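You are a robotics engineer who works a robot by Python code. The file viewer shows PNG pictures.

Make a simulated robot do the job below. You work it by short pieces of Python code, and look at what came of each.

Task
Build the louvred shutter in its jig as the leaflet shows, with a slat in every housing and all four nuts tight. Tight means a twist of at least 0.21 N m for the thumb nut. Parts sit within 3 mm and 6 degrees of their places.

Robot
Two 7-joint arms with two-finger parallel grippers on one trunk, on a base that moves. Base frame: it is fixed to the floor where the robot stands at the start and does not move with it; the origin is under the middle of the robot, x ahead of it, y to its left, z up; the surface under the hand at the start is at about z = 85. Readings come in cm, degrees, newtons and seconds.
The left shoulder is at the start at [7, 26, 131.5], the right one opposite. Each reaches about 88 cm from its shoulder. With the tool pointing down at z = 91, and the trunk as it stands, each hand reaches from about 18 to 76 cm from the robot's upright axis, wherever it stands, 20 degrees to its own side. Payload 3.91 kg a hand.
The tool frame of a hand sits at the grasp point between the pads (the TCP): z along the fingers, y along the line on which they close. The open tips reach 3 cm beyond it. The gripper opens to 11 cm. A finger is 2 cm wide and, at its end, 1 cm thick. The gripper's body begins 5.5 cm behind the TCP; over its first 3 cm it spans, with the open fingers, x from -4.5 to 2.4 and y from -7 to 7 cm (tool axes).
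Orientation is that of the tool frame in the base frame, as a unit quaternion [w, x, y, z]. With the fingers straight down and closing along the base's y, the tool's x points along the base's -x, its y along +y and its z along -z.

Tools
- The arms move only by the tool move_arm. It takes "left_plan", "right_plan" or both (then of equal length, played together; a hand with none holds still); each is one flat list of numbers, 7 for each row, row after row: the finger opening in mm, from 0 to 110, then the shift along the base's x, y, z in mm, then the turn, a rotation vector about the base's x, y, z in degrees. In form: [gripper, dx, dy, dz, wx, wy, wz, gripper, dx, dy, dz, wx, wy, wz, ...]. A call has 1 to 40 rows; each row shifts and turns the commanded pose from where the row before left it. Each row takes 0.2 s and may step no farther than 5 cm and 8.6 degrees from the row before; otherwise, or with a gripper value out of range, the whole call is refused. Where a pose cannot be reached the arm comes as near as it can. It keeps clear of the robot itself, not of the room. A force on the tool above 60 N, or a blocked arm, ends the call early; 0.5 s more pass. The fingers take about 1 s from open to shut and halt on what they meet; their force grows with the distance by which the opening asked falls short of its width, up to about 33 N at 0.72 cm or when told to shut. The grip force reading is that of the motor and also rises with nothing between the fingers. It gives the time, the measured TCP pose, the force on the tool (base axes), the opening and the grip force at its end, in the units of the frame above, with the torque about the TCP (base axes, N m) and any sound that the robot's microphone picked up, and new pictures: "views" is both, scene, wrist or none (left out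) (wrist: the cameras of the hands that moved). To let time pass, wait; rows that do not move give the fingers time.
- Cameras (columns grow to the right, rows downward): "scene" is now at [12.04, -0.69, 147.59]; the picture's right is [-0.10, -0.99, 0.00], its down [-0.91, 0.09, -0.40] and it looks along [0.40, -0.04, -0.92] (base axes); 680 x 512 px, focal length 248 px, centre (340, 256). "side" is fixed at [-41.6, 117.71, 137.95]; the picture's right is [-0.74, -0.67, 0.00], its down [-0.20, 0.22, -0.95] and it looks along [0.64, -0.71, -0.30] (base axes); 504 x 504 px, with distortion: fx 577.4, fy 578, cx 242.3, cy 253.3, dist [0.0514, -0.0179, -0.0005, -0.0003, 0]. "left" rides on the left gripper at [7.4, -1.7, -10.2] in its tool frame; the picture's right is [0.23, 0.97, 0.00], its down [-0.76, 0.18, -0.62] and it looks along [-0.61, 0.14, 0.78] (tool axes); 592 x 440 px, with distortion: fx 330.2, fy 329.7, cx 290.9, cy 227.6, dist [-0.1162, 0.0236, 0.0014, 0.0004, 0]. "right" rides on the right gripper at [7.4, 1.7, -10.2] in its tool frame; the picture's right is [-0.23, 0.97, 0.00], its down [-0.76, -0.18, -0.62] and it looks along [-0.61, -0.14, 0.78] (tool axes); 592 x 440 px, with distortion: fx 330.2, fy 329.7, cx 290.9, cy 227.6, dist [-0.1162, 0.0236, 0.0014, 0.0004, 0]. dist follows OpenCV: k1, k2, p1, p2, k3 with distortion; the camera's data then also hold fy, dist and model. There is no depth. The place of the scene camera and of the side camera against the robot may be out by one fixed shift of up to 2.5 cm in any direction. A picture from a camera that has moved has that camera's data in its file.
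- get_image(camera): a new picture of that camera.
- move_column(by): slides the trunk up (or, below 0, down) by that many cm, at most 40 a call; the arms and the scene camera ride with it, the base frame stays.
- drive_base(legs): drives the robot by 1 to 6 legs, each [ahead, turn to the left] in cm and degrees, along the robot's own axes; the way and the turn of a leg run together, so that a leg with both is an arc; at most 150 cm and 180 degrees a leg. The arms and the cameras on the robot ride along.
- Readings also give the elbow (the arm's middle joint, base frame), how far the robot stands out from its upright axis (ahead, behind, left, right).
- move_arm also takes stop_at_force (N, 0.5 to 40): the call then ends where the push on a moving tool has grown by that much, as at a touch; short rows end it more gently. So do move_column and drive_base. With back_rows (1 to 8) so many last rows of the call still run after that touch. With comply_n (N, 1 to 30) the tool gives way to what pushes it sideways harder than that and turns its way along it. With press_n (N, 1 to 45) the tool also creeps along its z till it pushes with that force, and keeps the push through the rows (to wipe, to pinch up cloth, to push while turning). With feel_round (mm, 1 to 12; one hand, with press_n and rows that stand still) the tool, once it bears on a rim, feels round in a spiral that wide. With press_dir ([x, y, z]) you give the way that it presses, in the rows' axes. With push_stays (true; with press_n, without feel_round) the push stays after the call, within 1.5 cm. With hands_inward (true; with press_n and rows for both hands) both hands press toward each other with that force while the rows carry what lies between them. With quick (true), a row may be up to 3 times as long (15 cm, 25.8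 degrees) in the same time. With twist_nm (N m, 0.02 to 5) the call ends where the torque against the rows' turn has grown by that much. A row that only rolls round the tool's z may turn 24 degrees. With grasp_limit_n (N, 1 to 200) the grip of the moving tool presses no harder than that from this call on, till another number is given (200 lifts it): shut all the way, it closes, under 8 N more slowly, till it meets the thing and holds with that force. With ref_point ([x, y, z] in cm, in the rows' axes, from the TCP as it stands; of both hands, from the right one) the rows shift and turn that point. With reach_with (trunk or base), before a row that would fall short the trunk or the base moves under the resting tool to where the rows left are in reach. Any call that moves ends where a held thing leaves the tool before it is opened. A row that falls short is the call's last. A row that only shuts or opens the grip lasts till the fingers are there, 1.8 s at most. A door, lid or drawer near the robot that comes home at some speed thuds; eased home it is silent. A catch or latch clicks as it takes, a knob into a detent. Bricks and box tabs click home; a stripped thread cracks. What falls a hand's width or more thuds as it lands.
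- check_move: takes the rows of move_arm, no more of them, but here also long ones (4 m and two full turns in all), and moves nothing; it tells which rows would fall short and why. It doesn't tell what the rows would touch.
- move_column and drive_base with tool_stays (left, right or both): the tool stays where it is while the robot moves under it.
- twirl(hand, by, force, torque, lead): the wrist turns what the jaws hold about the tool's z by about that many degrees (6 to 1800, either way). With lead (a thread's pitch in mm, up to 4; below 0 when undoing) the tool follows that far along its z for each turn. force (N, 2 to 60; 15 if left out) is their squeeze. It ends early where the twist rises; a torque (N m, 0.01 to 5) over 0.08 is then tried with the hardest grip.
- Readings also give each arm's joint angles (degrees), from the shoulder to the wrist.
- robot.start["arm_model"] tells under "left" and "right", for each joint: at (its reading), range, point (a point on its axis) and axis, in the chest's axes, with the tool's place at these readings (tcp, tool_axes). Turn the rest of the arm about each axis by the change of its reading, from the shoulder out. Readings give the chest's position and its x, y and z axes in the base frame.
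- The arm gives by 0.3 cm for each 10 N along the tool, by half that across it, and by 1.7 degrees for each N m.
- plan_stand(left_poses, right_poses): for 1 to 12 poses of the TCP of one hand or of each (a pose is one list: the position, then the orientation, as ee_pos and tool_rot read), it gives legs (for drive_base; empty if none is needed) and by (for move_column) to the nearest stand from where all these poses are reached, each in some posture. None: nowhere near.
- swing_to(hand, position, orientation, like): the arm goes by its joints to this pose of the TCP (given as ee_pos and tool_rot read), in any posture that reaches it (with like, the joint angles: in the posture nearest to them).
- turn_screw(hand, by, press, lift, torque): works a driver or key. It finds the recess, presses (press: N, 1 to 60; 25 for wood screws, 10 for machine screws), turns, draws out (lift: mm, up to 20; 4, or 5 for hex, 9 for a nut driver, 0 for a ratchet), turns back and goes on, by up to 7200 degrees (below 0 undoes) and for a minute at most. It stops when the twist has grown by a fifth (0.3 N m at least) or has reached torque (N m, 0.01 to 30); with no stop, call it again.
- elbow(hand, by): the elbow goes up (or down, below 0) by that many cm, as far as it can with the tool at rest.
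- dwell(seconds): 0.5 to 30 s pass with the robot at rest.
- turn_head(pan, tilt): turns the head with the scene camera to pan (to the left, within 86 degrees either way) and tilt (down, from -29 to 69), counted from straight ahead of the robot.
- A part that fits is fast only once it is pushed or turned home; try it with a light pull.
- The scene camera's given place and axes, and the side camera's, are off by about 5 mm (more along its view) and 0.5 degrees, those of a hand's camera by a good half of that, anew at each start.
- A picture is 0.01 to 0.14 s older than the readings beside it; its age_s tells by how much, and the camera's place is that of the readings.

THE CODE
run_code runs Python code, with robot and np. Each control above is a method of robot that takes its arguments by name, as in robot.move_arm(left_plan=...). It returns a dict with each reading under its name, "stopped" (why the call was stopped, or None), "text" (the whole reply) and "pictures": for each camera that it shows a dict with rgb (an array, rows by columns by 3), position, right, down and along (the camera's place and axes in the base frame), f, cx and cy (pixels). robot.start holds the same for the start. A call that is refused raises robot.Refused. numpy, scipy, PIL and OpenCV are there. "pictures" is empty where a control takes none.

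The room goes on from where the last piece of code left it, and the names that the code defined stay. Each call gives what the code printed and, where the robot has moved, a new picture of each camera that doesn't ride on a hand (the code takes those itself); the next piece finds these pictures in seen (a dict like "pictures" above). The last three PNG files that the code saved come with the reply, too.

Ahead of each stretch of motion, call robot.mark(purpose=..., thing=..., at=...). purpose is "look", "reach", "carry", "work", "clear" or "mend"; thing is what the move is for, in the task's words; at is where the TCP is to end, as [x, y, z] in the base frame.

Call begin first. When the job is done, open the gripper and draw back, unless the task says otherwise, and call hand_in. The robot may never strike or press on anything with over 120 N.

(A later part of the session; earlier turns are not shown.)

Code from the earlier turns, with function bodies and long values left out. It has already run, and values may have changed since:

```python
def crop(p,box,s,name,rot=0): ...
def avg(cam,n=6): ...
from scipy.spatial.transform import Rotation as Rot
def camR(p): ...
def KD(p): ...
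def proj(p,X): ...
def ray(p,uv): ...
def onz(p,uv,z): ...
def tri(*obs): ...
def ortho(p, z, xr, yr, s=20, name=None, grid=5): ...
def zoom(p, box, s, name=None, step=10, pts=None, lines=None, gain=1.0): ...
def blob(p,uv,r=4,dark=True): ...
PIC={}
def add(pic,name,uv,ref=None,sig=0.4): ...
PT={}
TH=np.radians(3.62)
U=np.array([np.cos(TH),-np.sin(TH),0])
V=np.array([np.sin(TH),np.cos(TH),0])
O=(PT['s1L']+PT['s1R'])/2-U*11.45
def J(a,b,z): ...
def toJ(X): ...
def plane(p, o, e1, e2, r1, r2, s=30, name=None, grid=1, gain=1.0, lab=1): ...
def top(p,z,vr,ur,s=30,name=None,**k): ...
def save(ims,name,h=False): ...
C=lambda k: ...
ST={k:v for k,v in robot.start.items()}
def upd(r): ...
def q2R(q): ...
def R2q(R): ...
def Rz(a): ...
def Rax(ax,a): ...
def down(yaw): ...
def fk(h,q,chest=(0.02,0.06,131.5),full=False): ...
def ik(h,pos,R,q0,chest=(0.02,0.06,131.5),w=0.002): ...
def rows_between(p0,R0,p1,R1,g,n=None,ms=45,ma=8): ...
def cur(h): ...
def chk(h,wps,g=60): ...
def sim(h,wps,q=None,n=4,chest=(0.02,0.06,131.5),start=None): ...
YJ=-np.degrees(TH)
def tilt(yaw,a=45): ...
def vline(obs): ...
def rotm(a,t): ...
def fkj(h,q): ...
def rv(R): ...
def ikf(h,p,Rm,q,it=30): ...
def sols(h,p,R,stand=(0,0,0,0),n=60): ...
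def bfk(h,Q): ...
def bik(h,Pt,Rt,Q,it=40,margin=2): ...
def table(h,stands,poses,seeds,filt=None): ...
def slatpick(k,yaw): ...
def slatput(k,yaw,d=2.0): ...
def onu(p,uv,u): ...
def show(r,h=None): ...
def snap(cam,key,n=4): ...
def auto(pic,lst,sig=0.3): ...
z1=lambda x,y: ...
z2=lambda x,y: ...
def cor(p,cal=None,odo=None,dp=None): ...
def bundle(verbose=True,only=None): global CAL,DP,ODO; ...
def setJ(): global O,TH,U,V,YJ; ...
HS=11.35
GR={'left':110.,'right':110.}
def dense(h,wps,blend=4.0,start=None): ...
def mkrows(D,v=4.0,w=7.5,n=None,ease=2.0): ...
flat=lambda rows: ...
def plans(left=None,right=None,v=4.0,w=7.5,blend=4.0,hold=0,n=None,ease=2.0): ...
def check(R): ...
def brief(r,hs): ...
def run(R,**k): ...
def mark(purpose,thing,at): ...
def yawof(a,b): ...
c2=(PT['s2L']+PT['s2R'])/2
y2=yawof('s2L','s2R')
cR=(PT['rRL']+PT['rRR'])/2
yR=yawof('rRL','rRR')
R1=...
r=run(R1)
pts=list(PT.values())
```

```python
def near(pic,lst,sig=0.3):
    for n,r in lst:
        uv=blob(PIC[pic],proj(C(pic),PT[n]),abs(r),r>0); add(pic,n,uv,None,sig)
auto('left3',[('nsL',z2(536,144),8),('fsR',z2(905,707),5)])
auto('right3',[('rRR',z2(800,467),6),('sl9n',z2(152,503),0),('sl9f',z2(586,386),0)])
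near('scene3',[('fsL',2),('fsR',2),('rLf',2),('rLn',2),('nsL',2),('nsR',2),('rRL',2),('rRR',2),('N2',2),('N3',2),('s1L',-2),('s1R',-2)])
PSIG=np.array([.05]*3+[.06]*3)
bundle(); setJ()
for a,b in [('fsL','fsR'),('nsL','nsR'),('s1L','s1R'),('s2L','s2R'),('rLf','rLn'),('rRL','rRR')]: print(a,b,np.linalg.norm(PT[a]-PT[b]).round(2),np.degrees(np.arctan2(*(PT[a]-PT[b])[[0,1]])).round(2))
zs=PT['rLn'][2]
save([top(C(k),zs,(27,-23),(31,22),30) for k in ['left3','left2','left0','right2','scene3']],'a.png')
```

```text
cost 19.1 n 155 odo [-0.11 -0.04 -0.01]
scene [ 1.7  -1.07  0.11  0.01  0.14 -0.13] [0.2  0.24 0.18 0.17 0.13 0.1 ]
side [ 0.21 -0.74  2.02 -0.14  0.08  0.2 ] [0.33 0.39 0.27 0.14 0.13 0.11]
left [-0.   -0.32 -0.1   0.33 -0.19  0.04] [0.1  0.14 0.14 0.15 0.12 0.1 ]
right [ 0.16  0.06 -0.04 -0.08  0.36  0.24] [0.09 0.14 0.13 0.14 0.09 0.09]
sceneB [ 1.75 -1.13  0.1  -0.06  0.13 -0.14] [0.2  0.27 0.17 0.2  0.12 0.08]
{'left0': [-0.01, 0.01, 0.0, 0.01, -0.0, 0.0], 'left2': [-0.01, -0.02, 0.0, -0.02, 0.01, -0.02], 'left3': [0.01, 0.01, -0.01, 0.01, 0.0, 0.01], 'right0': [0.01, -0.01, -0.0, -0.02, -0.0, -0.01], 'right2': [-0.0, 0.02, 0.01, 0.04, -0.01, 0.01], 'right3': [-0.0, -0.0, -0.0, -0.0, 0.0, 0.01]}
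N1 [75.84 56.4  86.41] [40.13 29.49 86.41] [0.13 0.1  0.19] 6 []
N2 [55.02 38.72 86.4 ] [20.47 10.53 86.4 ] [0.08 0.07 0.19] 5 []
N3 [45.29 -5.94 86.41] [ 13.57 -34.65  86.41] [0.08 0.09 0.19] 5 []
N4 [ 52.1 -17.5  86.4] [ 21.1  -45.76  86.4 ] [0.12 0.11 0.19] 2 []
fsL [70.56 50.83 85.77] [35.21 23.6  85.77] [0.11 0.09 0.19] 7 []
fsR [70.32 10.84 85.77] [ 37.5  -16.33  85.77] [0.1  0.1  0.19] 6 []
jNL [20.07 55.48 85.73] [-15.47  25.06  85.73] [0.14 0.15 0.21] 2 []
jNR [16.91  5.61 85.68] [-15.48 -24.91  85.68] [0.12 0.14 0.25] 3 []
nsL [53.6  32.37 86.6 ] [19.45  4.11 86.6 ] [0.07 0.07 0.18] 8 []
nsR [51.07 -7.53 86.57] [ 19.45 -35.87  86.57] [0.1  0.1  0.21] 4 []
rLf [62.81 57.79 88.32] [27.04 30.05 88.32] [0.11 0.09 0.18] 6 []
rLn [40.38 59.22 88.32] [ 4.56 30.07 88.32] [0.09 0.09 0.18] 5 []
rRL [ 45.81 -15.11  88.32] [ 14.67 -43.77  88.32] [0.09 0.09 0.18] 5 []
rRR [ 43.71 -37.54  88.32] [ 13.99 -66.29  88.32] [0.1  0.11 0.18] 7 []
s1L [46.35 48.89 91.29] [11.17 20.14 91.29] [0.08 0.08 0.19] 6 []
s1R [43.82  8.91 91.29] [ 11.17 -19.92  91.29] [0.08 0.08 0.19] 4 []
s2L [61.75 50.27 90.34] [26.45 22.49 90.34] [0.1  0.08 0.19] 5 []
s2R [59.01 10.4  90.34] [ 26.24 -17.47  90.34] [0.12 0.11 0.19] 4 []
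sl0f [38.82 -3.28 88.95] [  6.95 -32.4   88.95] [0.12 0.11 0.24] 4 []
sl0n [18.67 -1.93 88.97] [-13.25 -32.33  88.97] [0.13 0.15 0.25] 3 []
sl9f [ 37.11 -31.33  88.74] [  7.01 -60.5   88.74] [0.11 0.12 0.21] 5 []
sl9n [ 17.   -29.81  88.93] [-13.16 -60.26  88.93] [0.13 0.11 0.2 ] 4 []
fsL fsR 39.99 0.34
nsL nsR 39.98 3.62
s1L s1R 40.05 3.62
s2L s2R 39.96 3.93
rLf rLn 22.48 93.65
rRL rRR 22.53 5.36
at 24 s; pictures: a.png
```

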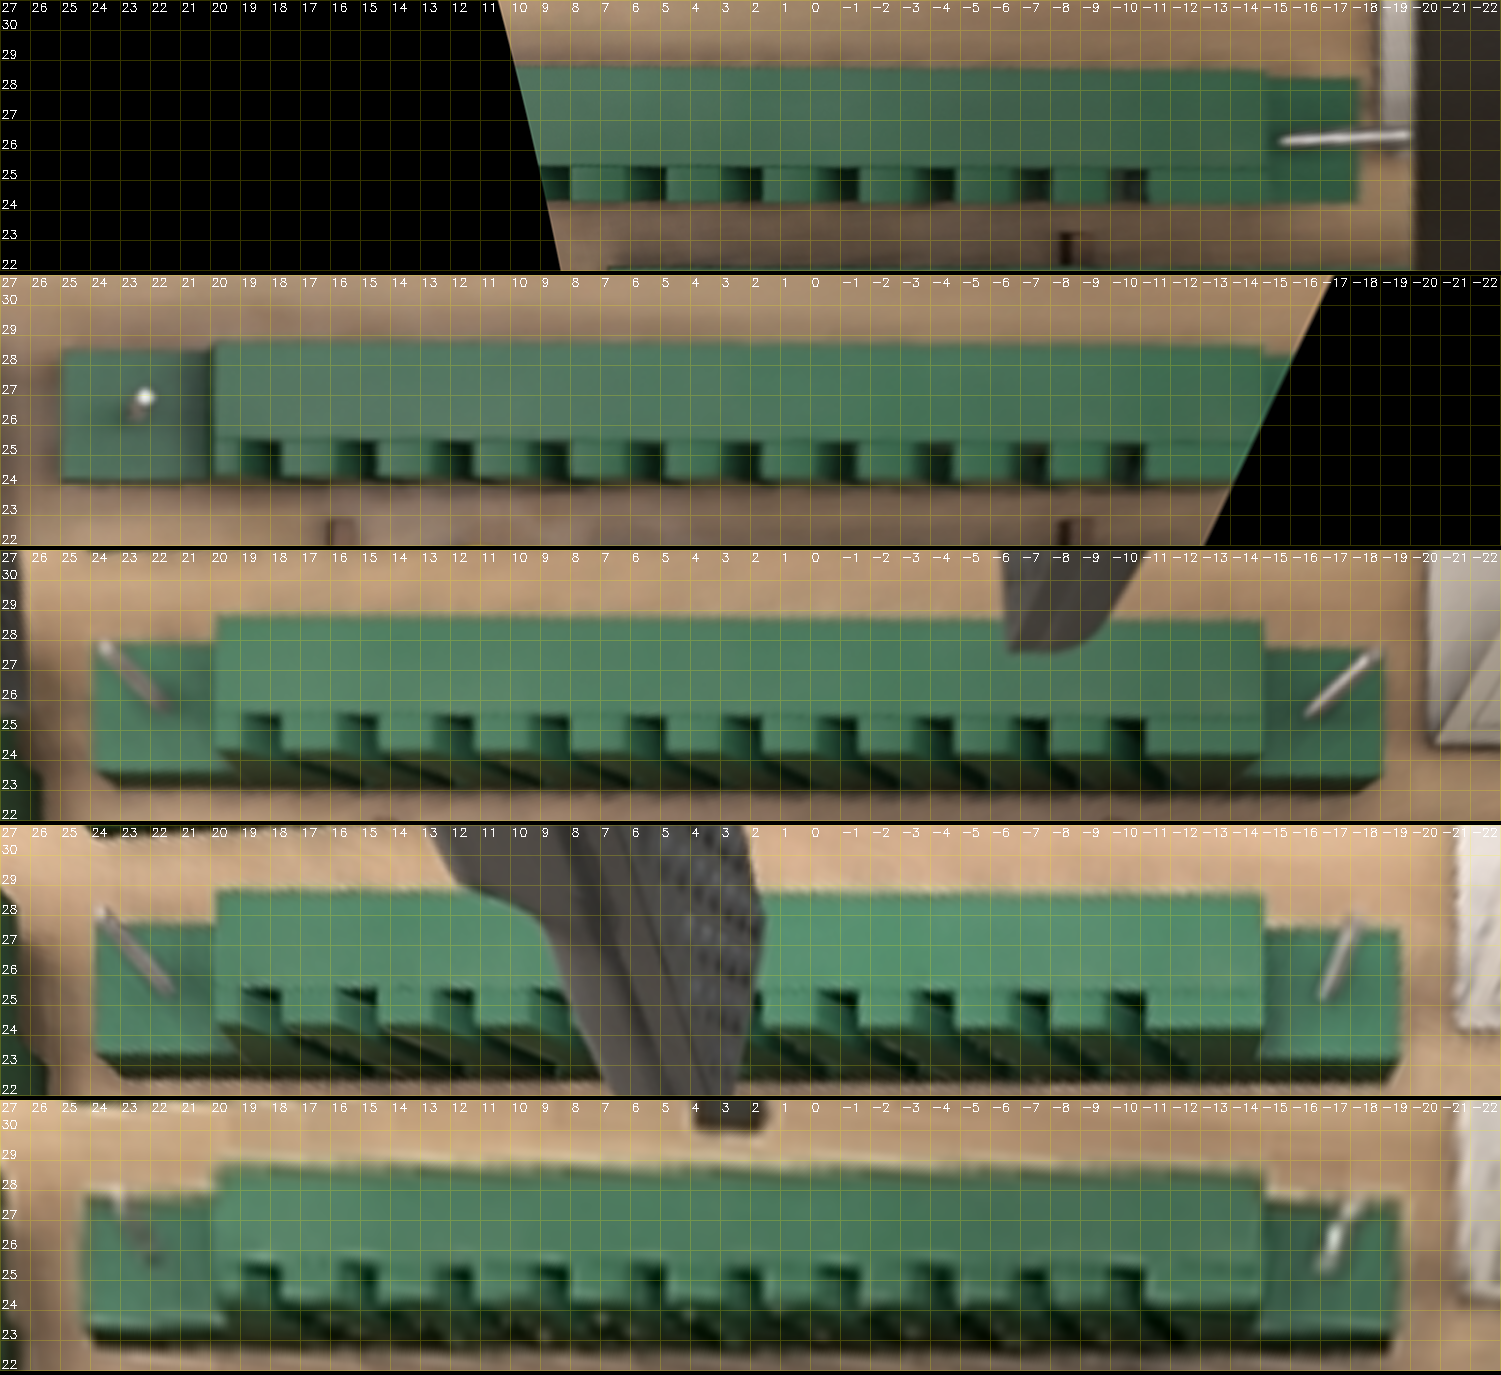

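```python
HS=11.25; setJ()
OFF={'left':[],'right':[]}
def camframe(p):
    R=camR(p); U_,S_,Vt=np.linalg.svd(R); return np.array(p['position'],float),Rot.from_matrix((U_@Vt).T)
def addoff(h,p,tcp):
    pc,Rc=camframe(p); OFF[h].append((Rc.inv().apply(tcp[0]-pc),Rc.inv()*tcp[1]))
for k in ['left0','left2','left3','right0','right2','right3']: addoff(PIC[k]['cam'],PIC[k],PIC[k]['tcp'])
def rd(h): return np.array(ST[h+'_ee_pos'],float),q2R(ST[h+'_tool_rot'])
def fromcam(h,p):
    pc,Rc=camframe(p); t=np.mean([o[0] for o in OFF[h]],0); R=Rot.concatenate([o[1] for o in OFF[h]]).mean()
    return pc+Rc.apply(t),Rc*R
EST={h:fromcam(h,PIC[h+'3']) for h in('left','right')}
def cur(h): return EST[h]
LOG=[]
def refresh(h,new=True):
    p=robot.get_image(camera=h)['pictures'][h]
    if new: addoff(h,p,rd(h))
    EST[h]=fromcam(h,p); return p
def after(h,rows):
    p,R=cur(h)
    for x in rows: p=p+np.array(x[1:4])/10; R=Rot.from_rotvec(np.radians(x[4:7]))*R
    return p,R
def brief(r,hs,tg=None):
    for h in hs:
        p,R=cur(h); M=R.as_matrix()
        e='' if tg is None else f'err {toJ(p-tg[h][0]+O).round(2)} {np.degrees((R*tg[h][1].inv()).as_rotvec()).round(2)} rd {(rd(h)[0]-p).round(2)}'
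        F=np.array(r[h+'_contact_force']);T=np.array(r[h+'_wrist_torque'])
        print(h,'J',toJ(p).round(2),'yaw',round(np.degrees(np.arctan2(-M[1,0],-M[0,0]))-YJ,2),e,'\n  F_J',toJ(F+O).round(1),'T_J',toJ(T+O).round(2),'w',r[h+'_gripper_width'],r[h+'_finger_force'],'q',r[h+'_joint angles'],'el',r[h+'_elbow'])
    ex=[l for l in r['text'].split('\n') if not l.startswith(('left_ee','left_tool','left_contact_force:','left_wrist_torque:','left_grip','left_fing','left_joint','left_elb','right_ee','right_tool','right_contact_force:','right_wrist_torque:','right_grip','right_fing','right_joint','right_elb','left joints','right joints','clock','trunk travel','robot x','stands out','chest','head pan','stops so far'))]
    print('  t',r['clock'],'chest z',r['chest position'][2],ex)
def run(R,**k):
    tg={h:after(h,x) for h,x in R.items()}
    r=upd(robot.move_arm(**{h+'_plan':flat(x) for h,x in R.items()},**k))
    for h in R:
        GR[h]=R[h][-1][0]; refresh(h); LOG.append((h,tg[h],cur(h),rd(h),r['stopped']))
    brief(r,R.keys(),tg); return r
def still(g,n=1): return [[g,0,0,0,0,0,0]]*n
g2=J(26.35,2.45,88.7); y2=yawof('s2L','s2R')
print(g2,cur('left')[0],rd('left')[0])
mark('reach','second stile',g2)
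R=plans(left=[(g2+[0,0,6],down(y2-90),60),(g2,None,60)],v=3,blend=3)
r=run(R)
snap('left','left4',4); zoom(C('left4'),(0,0,592,330),2.6,'a.png',20);
```

```text
[60.30958955 30.39401325 88.7       ] [ 60.75122796  30.10173632 103.15116095] [ 60.75  30.17 103.14]
left J [26.14  2.55 88.7 ] yaw -90.33 err [-0.21  0.1   0.  ] [-0.   -0.16 -0.02] rd [-0.12  0.02  0.06] 
  F_J [-1.  -0.6 -0.1] T_J [-0.01 -0.02  0.01] w 5.99 0.1 q [73.6, 2.6, -124.8, 64.3, -51.3, -0.8, 77.1] el [54.32, 48.15, 130.17]
  t 25.5 chest z 142.45 []
at 26 s; pictures: scene, side, a.png
```

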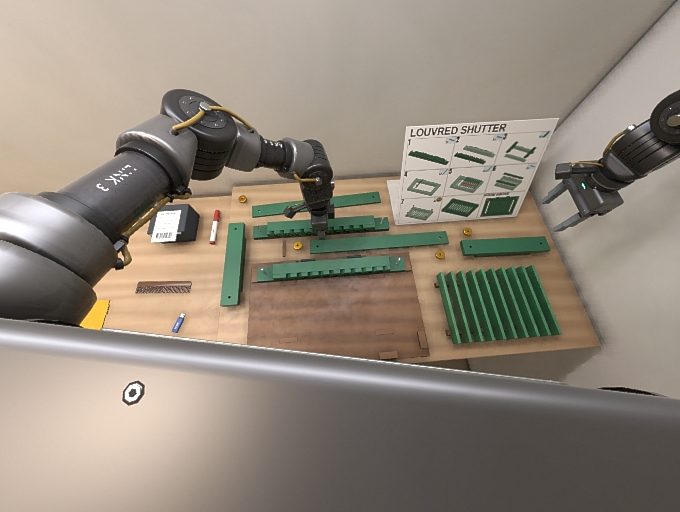

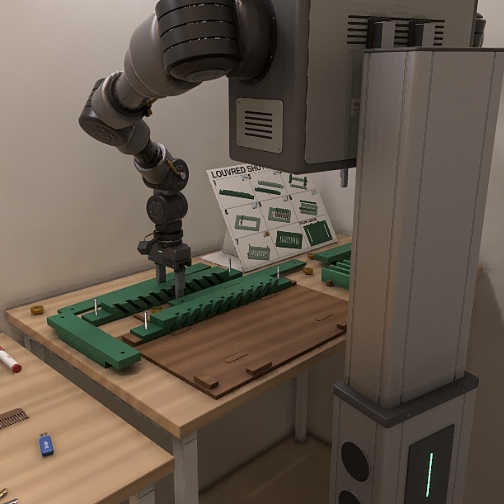

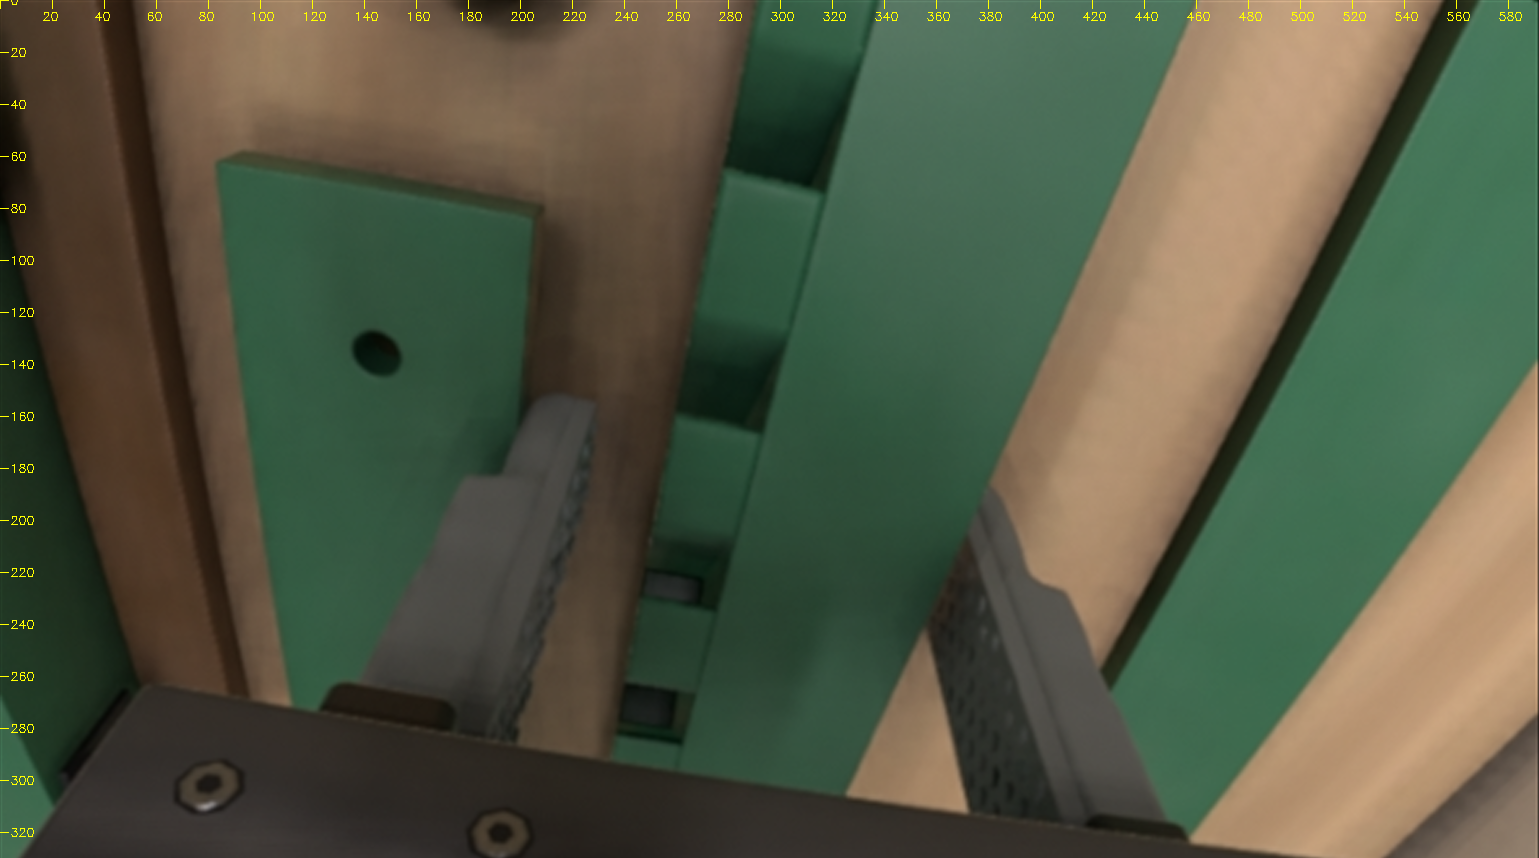

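```python
auto('left4',[('nsL',z2(377,353),14)])
bundle(only=['nsL','s1L','s1R','s2L','s2R','rLn']); setJ()
zs=PT['rLn'][2]
print(toJ(cur('left')[0]))
save([top(C(k),zs,(11,-6),(30,22),60,grid=0.5,lab=2) for k in ['left4','left3']],'a.png')
save([top(C('left4'),PT['nsL'][2],(9,0),(23,16),100,grid=0.5,lab=2)],'b.png')
```

```text
cost 20.0 n 157 odo [-0.12 -0.04 -0.02]
scene [ 1.72 -1.08  0.12  0.    0.13 -0.12] [0.2  0.23 0.18 0.17 0.13 0.1 ]
side [ 0.17 -0.74  2.01 -0.14  0.09  0.21] [0.33 0.39 0.26 0.14 0.13 0.11]
left [-0.04 -0.29 -0.1   0.35 -0.16  0.07] [0.1  0.13 0.13 0.13 0.12 0.1 ]
right [ 0.16  0.06 -0.03 -0.08  0.35  0.25] [0.09 0.14 0.13 0.14 0.09 0.09]
sceneB [ 1.76 -1.14  0.1  -0.06  0.12 -0.12] [0.2  0.27 0.16 0.2  0.12 0.08]
{'left0': [-0.01, 0.01, -0.0, 0.01, -0.0, 0.0], 'left2': [-0.0, -0.02, 0.01, -0.03, 0.0, -0.02], 'left3': [0.04, 0.02, -0.03, 0.02, -0.01, 0.0], 'left4': [-0.04, -0.01, 0.02, 0.0, 0.0, 0.0], 'right0': [0.01, -0.01, -0.01, -0.02, -0.0, -0.01], 'right2': [-0.0, 0.02, 0.01, 0.04, -0.01, 0.01], 'right3': [0.0, -0.01, -0.0, -0.0, 0.0, 0.01]}
nsL [53.63 32.36 86.57] [19.56  3.99 86.57] [0.07 0.07 0.18] 9 []
rLn [40.4  59.22 88.31] [ 4.66 29.96 88.31] [0.09 0.09 0.17] 5 []
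s1L [46.37 48.88 91.28] [11.27 20.02 91.28] [0.08 0.08 0.19] 6 []
s1R [43.83  8.9  91.28] [ 11.26 -20.04  91.28] [0.08 0.08 0.19] 4 []
s2L [61.77 50.26 90.33] [26.55 22.36 90.33] [0.1  0.08 0.19] 5 []
s2R [59.02 10.39 90.33] [ 26.33 -17.6   90.33] [0.12 0.11 0.19] 4 []
[26.12183497  2.5640212  88.70030656]
at 26 s; pictures: a.png, b.png
```

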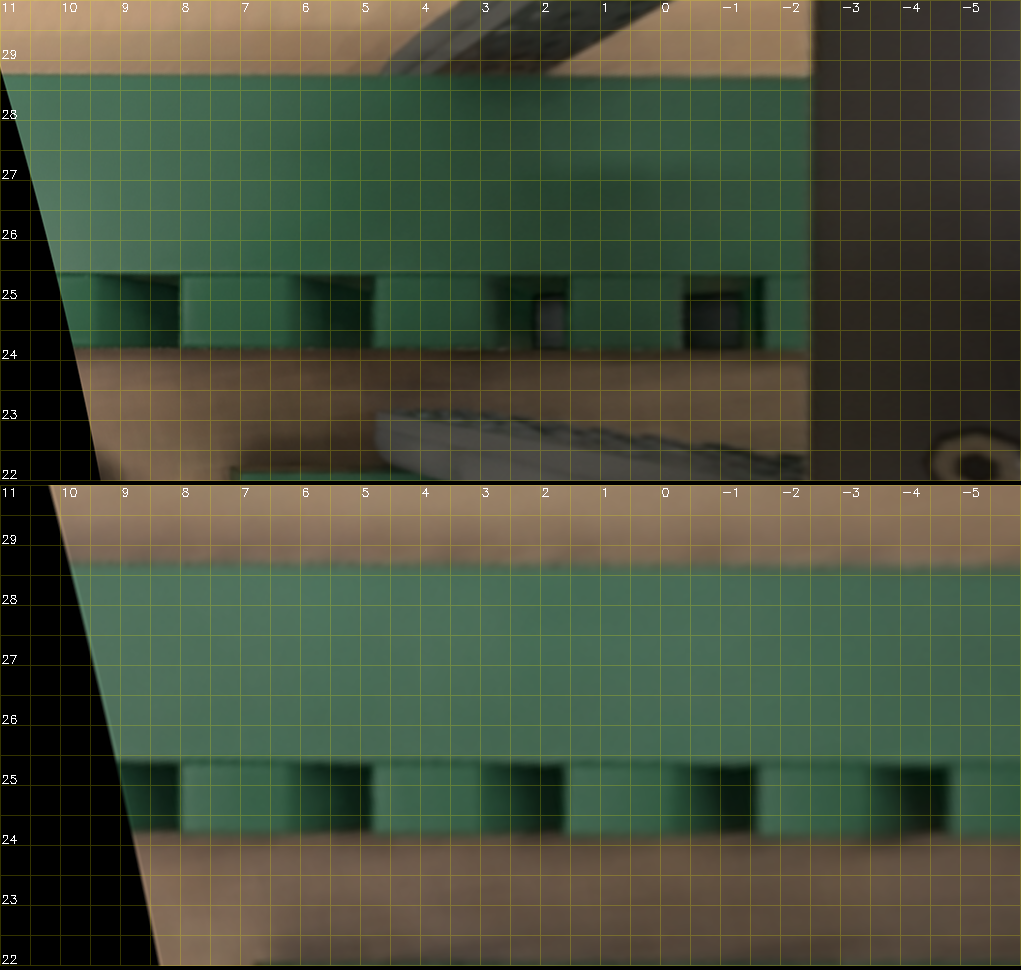

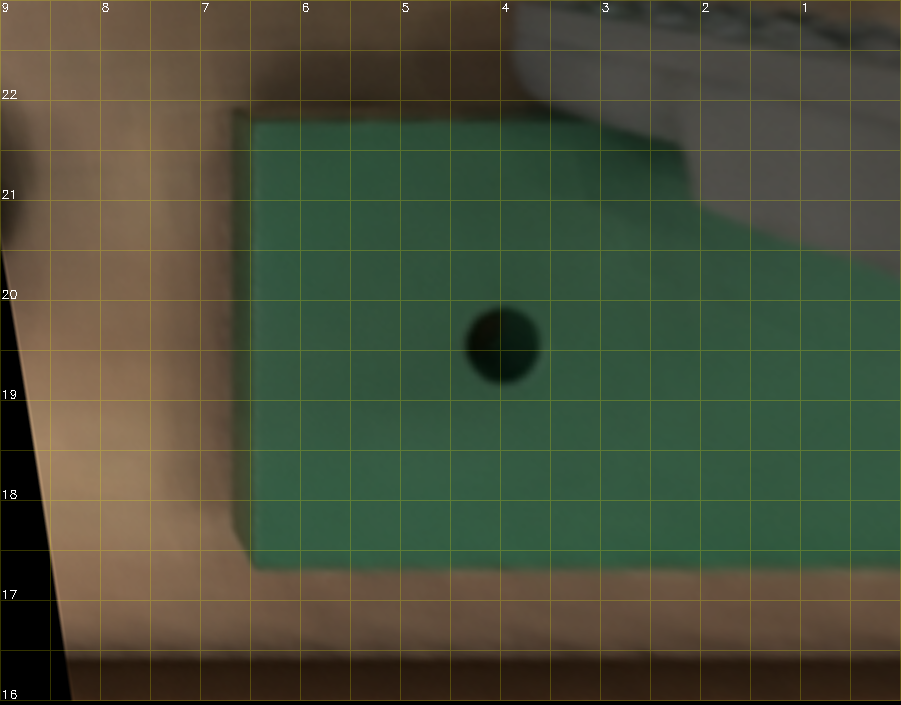

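```python
mark('reach','second stile',J(26.45,2.5,88.7))
d=0.3*U*10
r=run({'left':[[50,*d,0,0,0]]+still(0,1)})
snap('left','left5',4)
def intool(key,z,xr,yr,s=60,**k):
    p,R=PIC[key]['tcp']; M=R.as_matrix(); return plane(C(key),p+M[:,2]*z,M[:,0],M[:,1],xr,yr,s,**k)
save([top(C('left5'),zs,(11,-6),(30,22),60,grid=0.5,lab=2),intool('left5',cur('left')[0][2]-zs,(8,-6),(4,-4),grid=0.5,lab=2)],'a.png')
p0=cur('left')[0]
W=[(p0+[0,0,8.5],None,0),(J(12,1.5,98),down(YJ-170)),(J(-3,0.5,97.5),down(YJ-255)),(J(-9,0,95.5),down(YJ-270))]
R=plans(left=W,v=3,w=6.5,blend=[4,10,5]); check(R)
sim('left',[(w[0]-[0,0,0],w[1] or down(YJ-90)) for w in []]);
```

```text
left J [26.46  2.51 88.71] yaw -90.32 err [ 0.04 -0.05  0.01] [ 0.05 -0.1  -0.01] rd [-0.1  -0.02 -0.04] 
  F_J [-1.   0.4  0.7] T_J [ 0.   -0.01  0.1 ] w 4.49 33.1 q [73.5, 2.4, -124.8, 63.3, -51.3, -0.3, 76.6] el [54.27, 47.92, 129.9]
  t 26.7 chest z 142.45 []
32 rows: every row is in reach
at 27 s; pictures: scene, side, a.png
```

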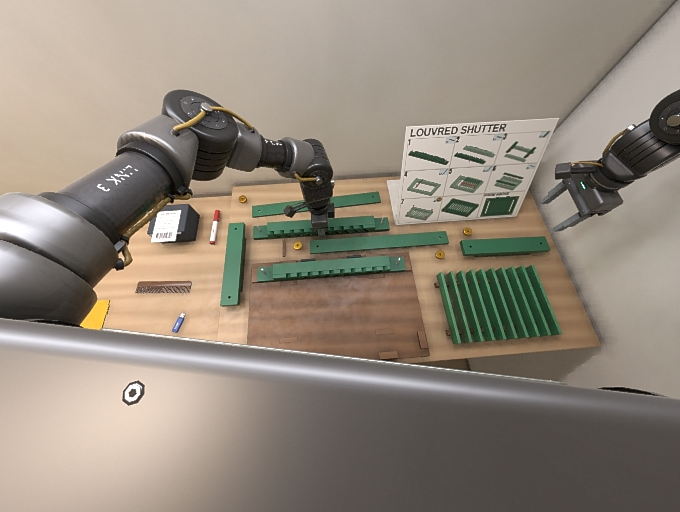

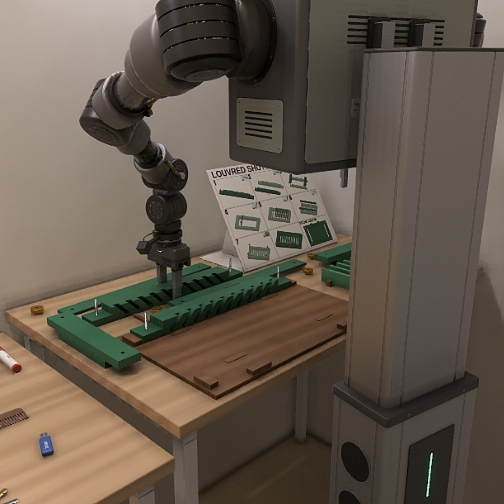

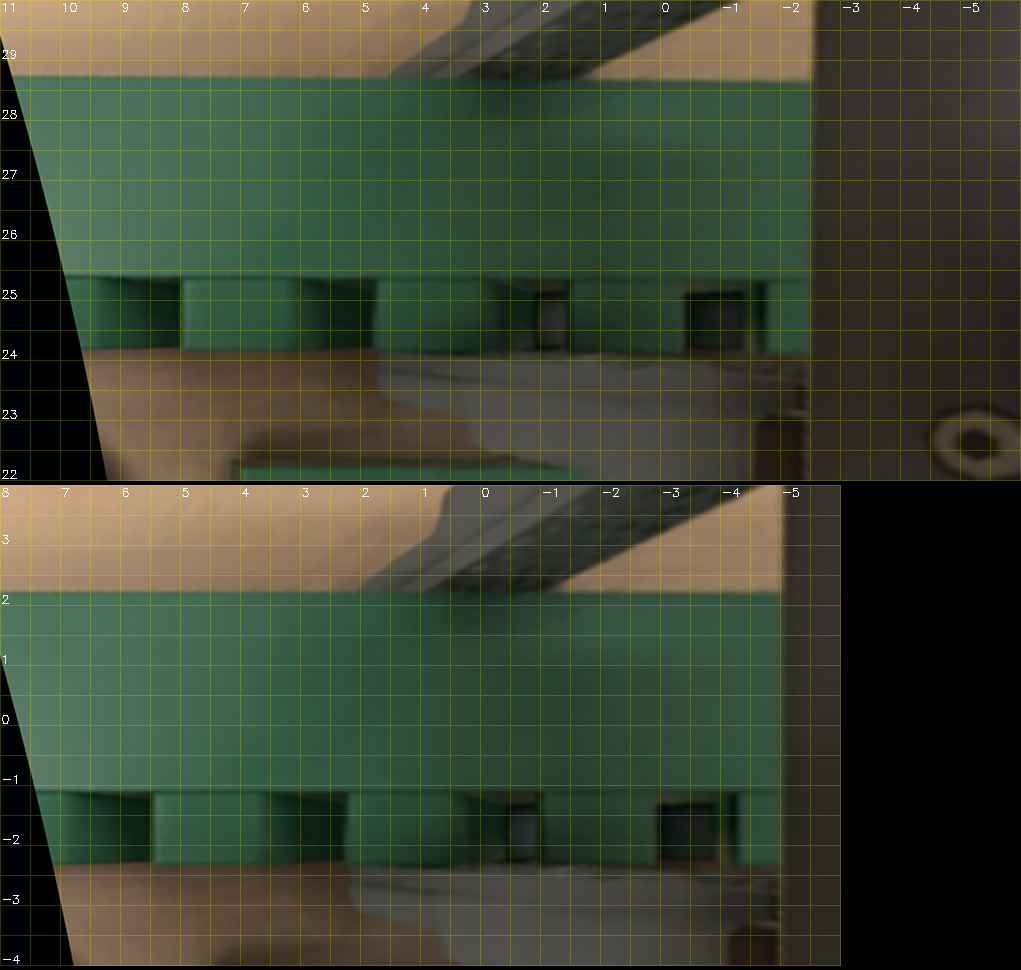

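```python
W=[(p0+[0,0,8.5],None,0),(J(12,1.5,98),down(YJ-170)),(J(-4,0.3,97.5),down(YJ-255)),(J(-11.0,0,94),down(YJ-270))]
R=plans(left=W,v=3,w=6.5,blend=[4,10,5]); c=check(R)
if 'every row' in c['text']:
    mark('carry','second stile',J(-11.25,0,89.5))
    r=run(R)
    snap('left','left6',4); snap('scene','scene6',4); snap('side','side6',4)
    zoom(C('left6'),(0,0,592,330),2.6,'a.png',20);
```

```text
32 rows: every row is in reach
left J [-10.88  -0.15  93.91] yaw 90.2 err [ 0.12 -0.15 -0.09] [ 0.31 -0.18  0.2 ] rd [ 0.13  0.13 -0.04] 
  F_J [ 0.4  0.1 -3.1] T_J [-0.02 -0.03 -0.03] w 4.49 33.2 q [66.4, -21.7, -129.1, 117.0, -73.6, -32.6, -27.3] el [45.41, 34.58, 126.6]
  t 33.8 chest z 142.31 []
at 34 s; pictures: scene, side, a.png
```

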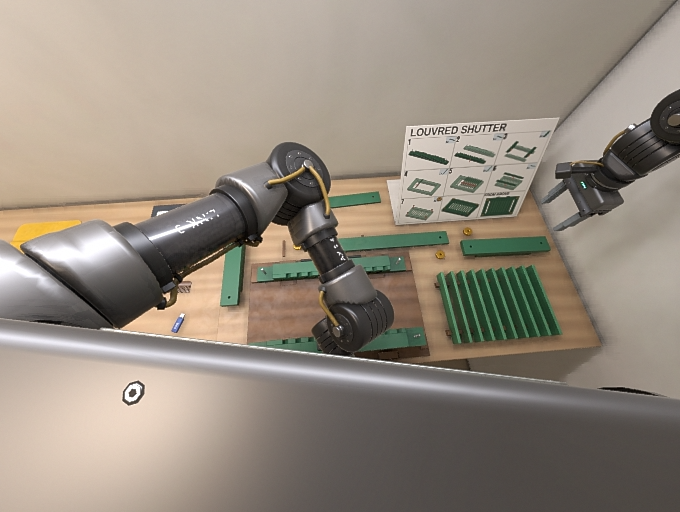

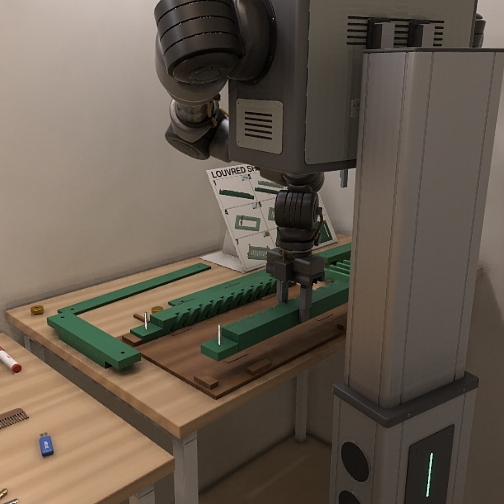

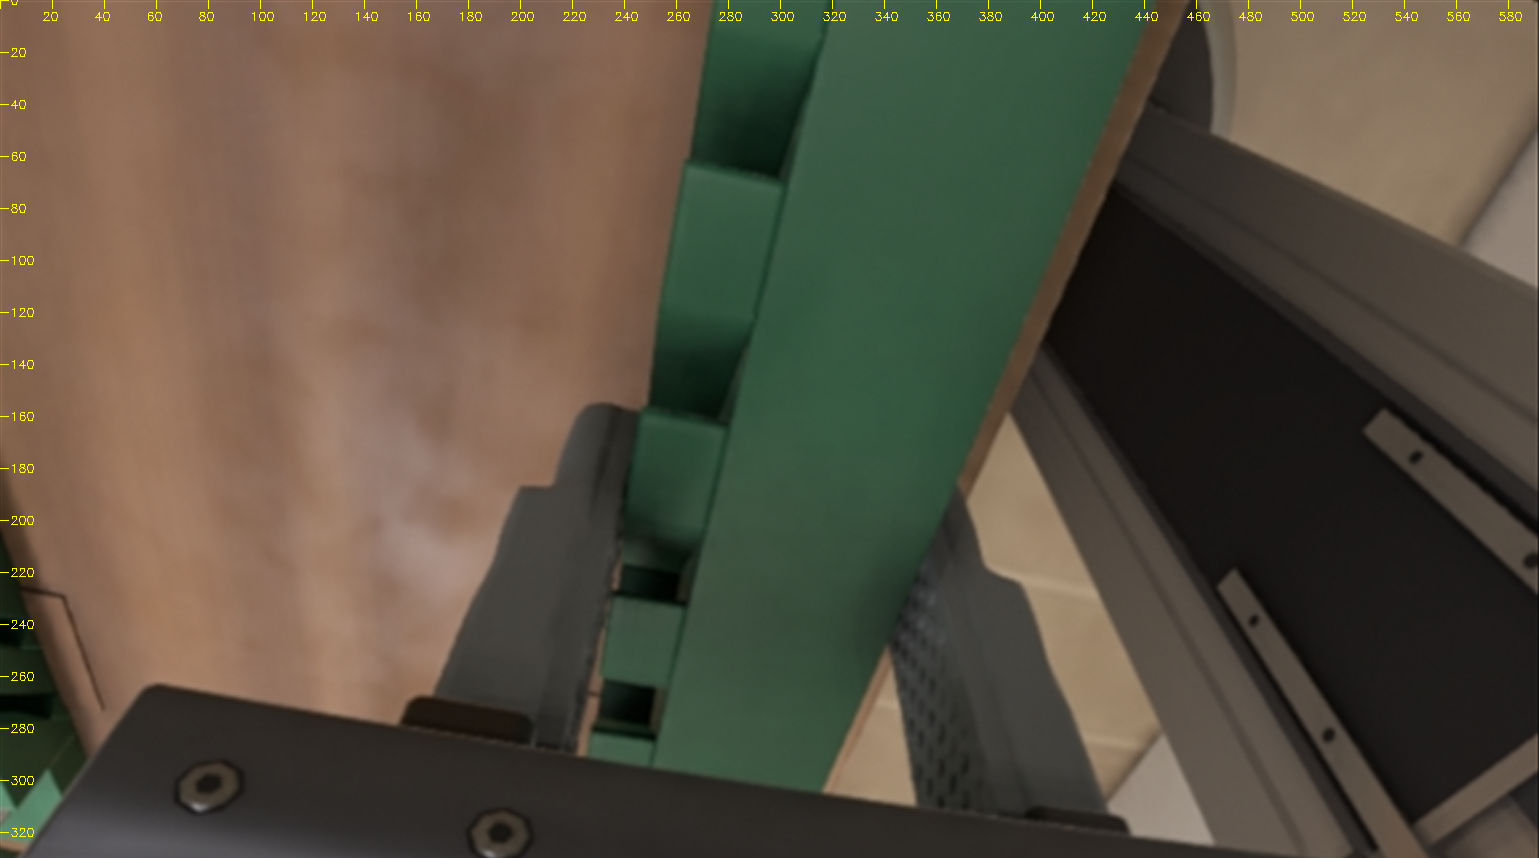

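```python
zj=85.8
save([top(C(k),zj+0.2,(18,6),(11,5),50,grid=0.5,lab=2,gain=1.3) for k in ['left6','left0']]+[top(C('left6'),zj+0.2,(18,6),(-5,-11),50,grid=0.5,lab=2,gain=1.3)],'a.png')
ims=[]
for k in ['scene0','scene3']:
    ims.append(np.hstack([top(C(k),zj+1.0,(26,8),(-6,-17),40,grid=0.5,lab=2),top(C(k),zj+1.0,(-8,-26),(-6,-17),40,grid=0.5,lab=2)]))
save(ims,'b.png')
ims=[]
for k in ['left0','right2','right0','scene3']:
    ims.append(np.hstack([top(C(k),zj+1.0,(26,8),(16.5,7.5),36,grid=0.5,lab=2),top(C(k),zj+1.0,(-8,-26),(16.5,7.5),36,grid=0.5,lab=2)]))
save(ims,'c.png')
```

```text
at 34 s; pictures: a.png, b.png, c.png
```

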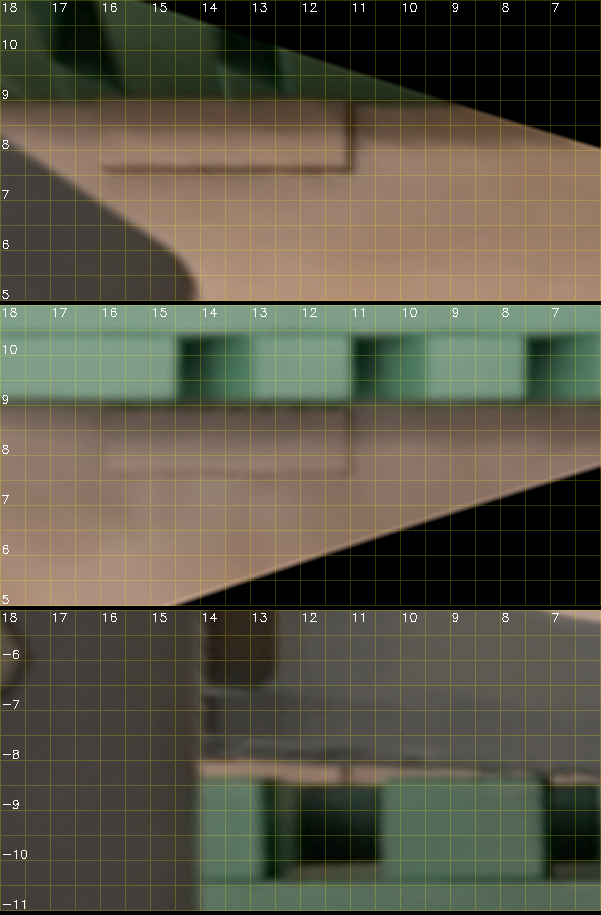

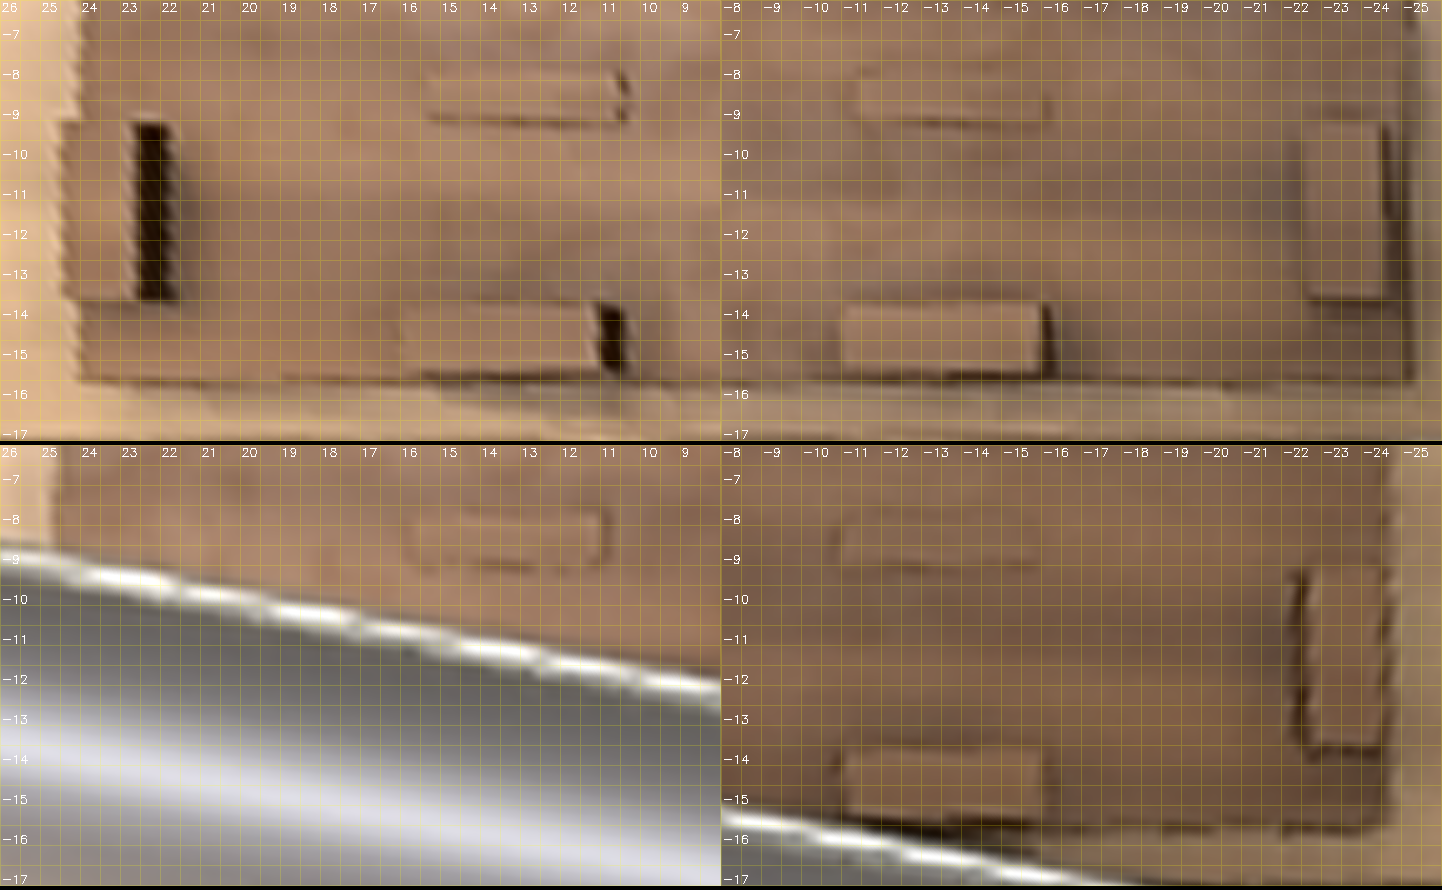

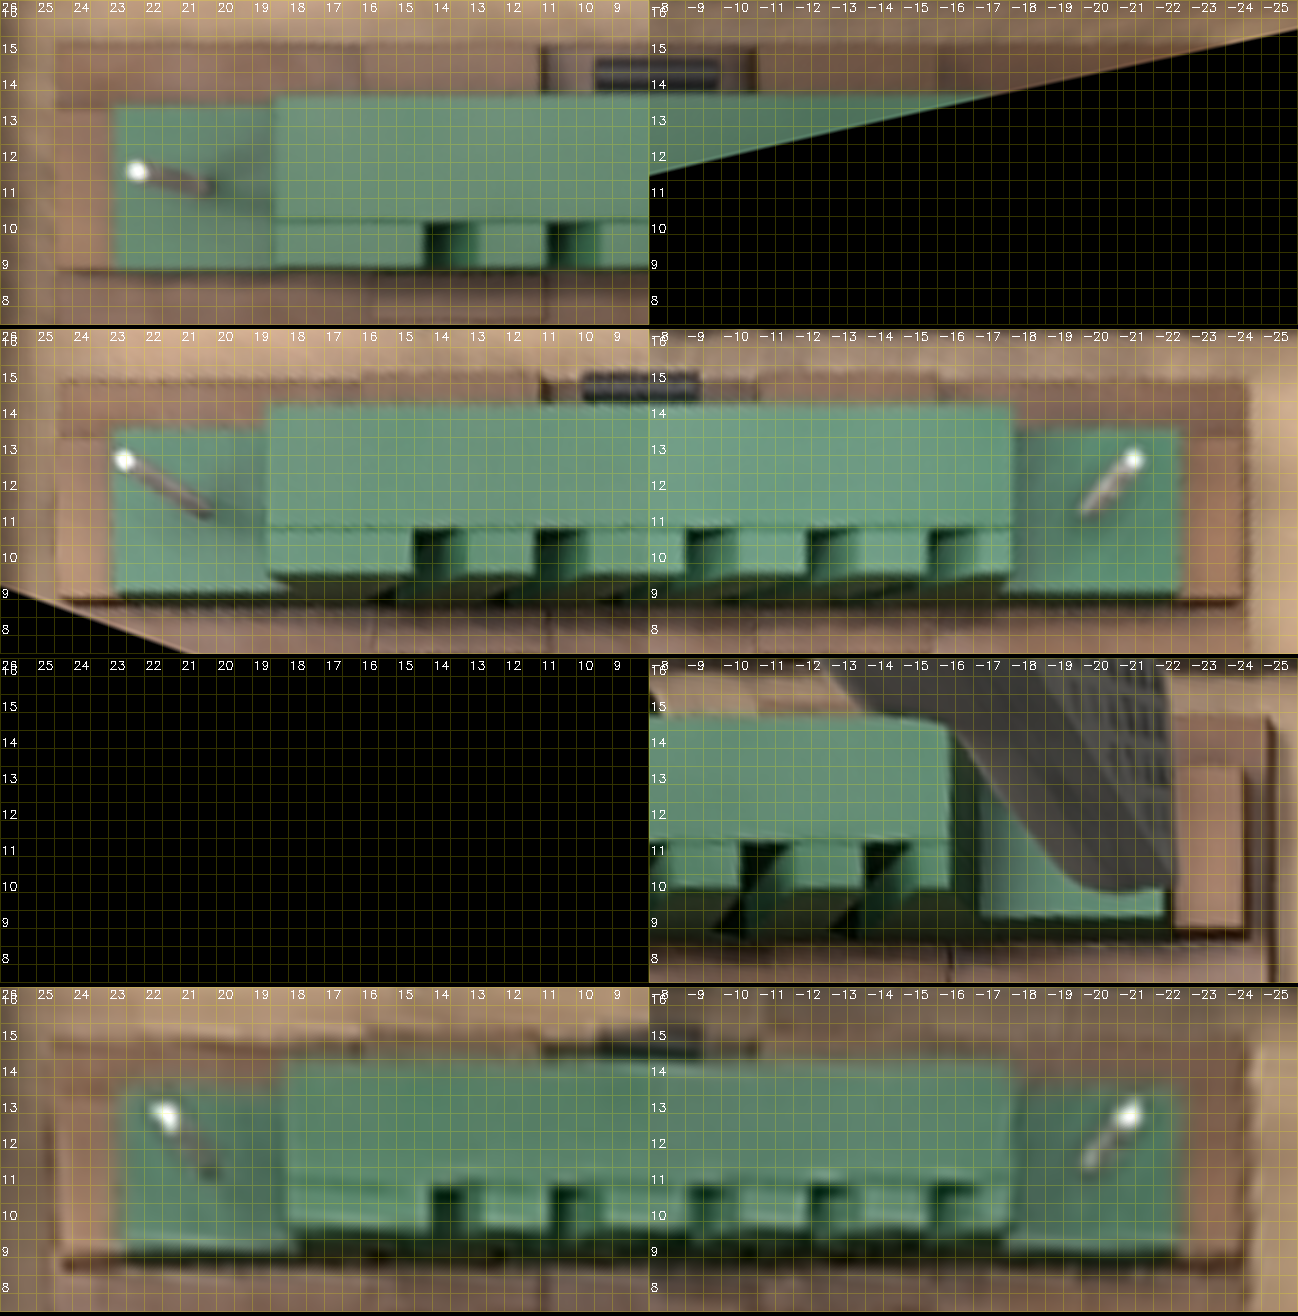

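```python
def totool(T,X): return T[1].inv().apply(np.array(X)-T[0])
def fromtool(T,x): return T[0]+T[1].apply(x)
T5=PIC['left5']['tcp']; T6=PIC['left6']['tcp']
sa,sb=totool(T5,PT['s2L']),totool(T5,PT['s2R']); print(sa,sb)
A,B=fromtool(T6,sa),fromtool(T6,sb); print(toJ(A),toJ(B))
def boxl(T,xr,yr,zr):
    c=[[x,y,z] for x in xr for y in yr for z in zr]; c=np.array([fromtool(T,q) for q in c])
    return [(c[i],c[j]) for i in range(8) for j in range(i) if bin(i^j).count('1')==1]
cx=-0.13;cy=-0.04
L=boxl(T6,(cx-22.5,cx+22.5),(cy-2.25,cy+2.25),(2.0,3.6))+boxl(T6,(cx-17.5,cx+17.5),(cy-2.25,cy+2.25),(0.4,2.0))
save([np.hstack([zoom(C('side6'),(190,310,270,400),8,None,10,pts=[A,B],lines=L,gain=1.5),zoom(C('side6'),(190,310,270,400),8,None,10,gain=1.5)]),np.hstack([zoom(C('scene6'),(380,315,444,365),10,None,10,pts=[A,B],lines=L),zoom(C('scene6'),(380,315,444,365),10,None,10)])],'a.png')
save([intool('left5',0.4,(8,-6),(4,-4),grid=0.5,lab=2),intool('left6',0.4,(8,-6),(4,-4),grid=0.5,lab=2)],'b.png')
```

```text
[19.8695335  -0.03072161 -1.60172695] [-20.0956647   -0.02202009  -1.65104308]
[-10.78325201 -20.02599169  95.39581779] [-10.92863133  19.93803116  95.67025682]
at 34 s; pictures: a.png, b.png
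```

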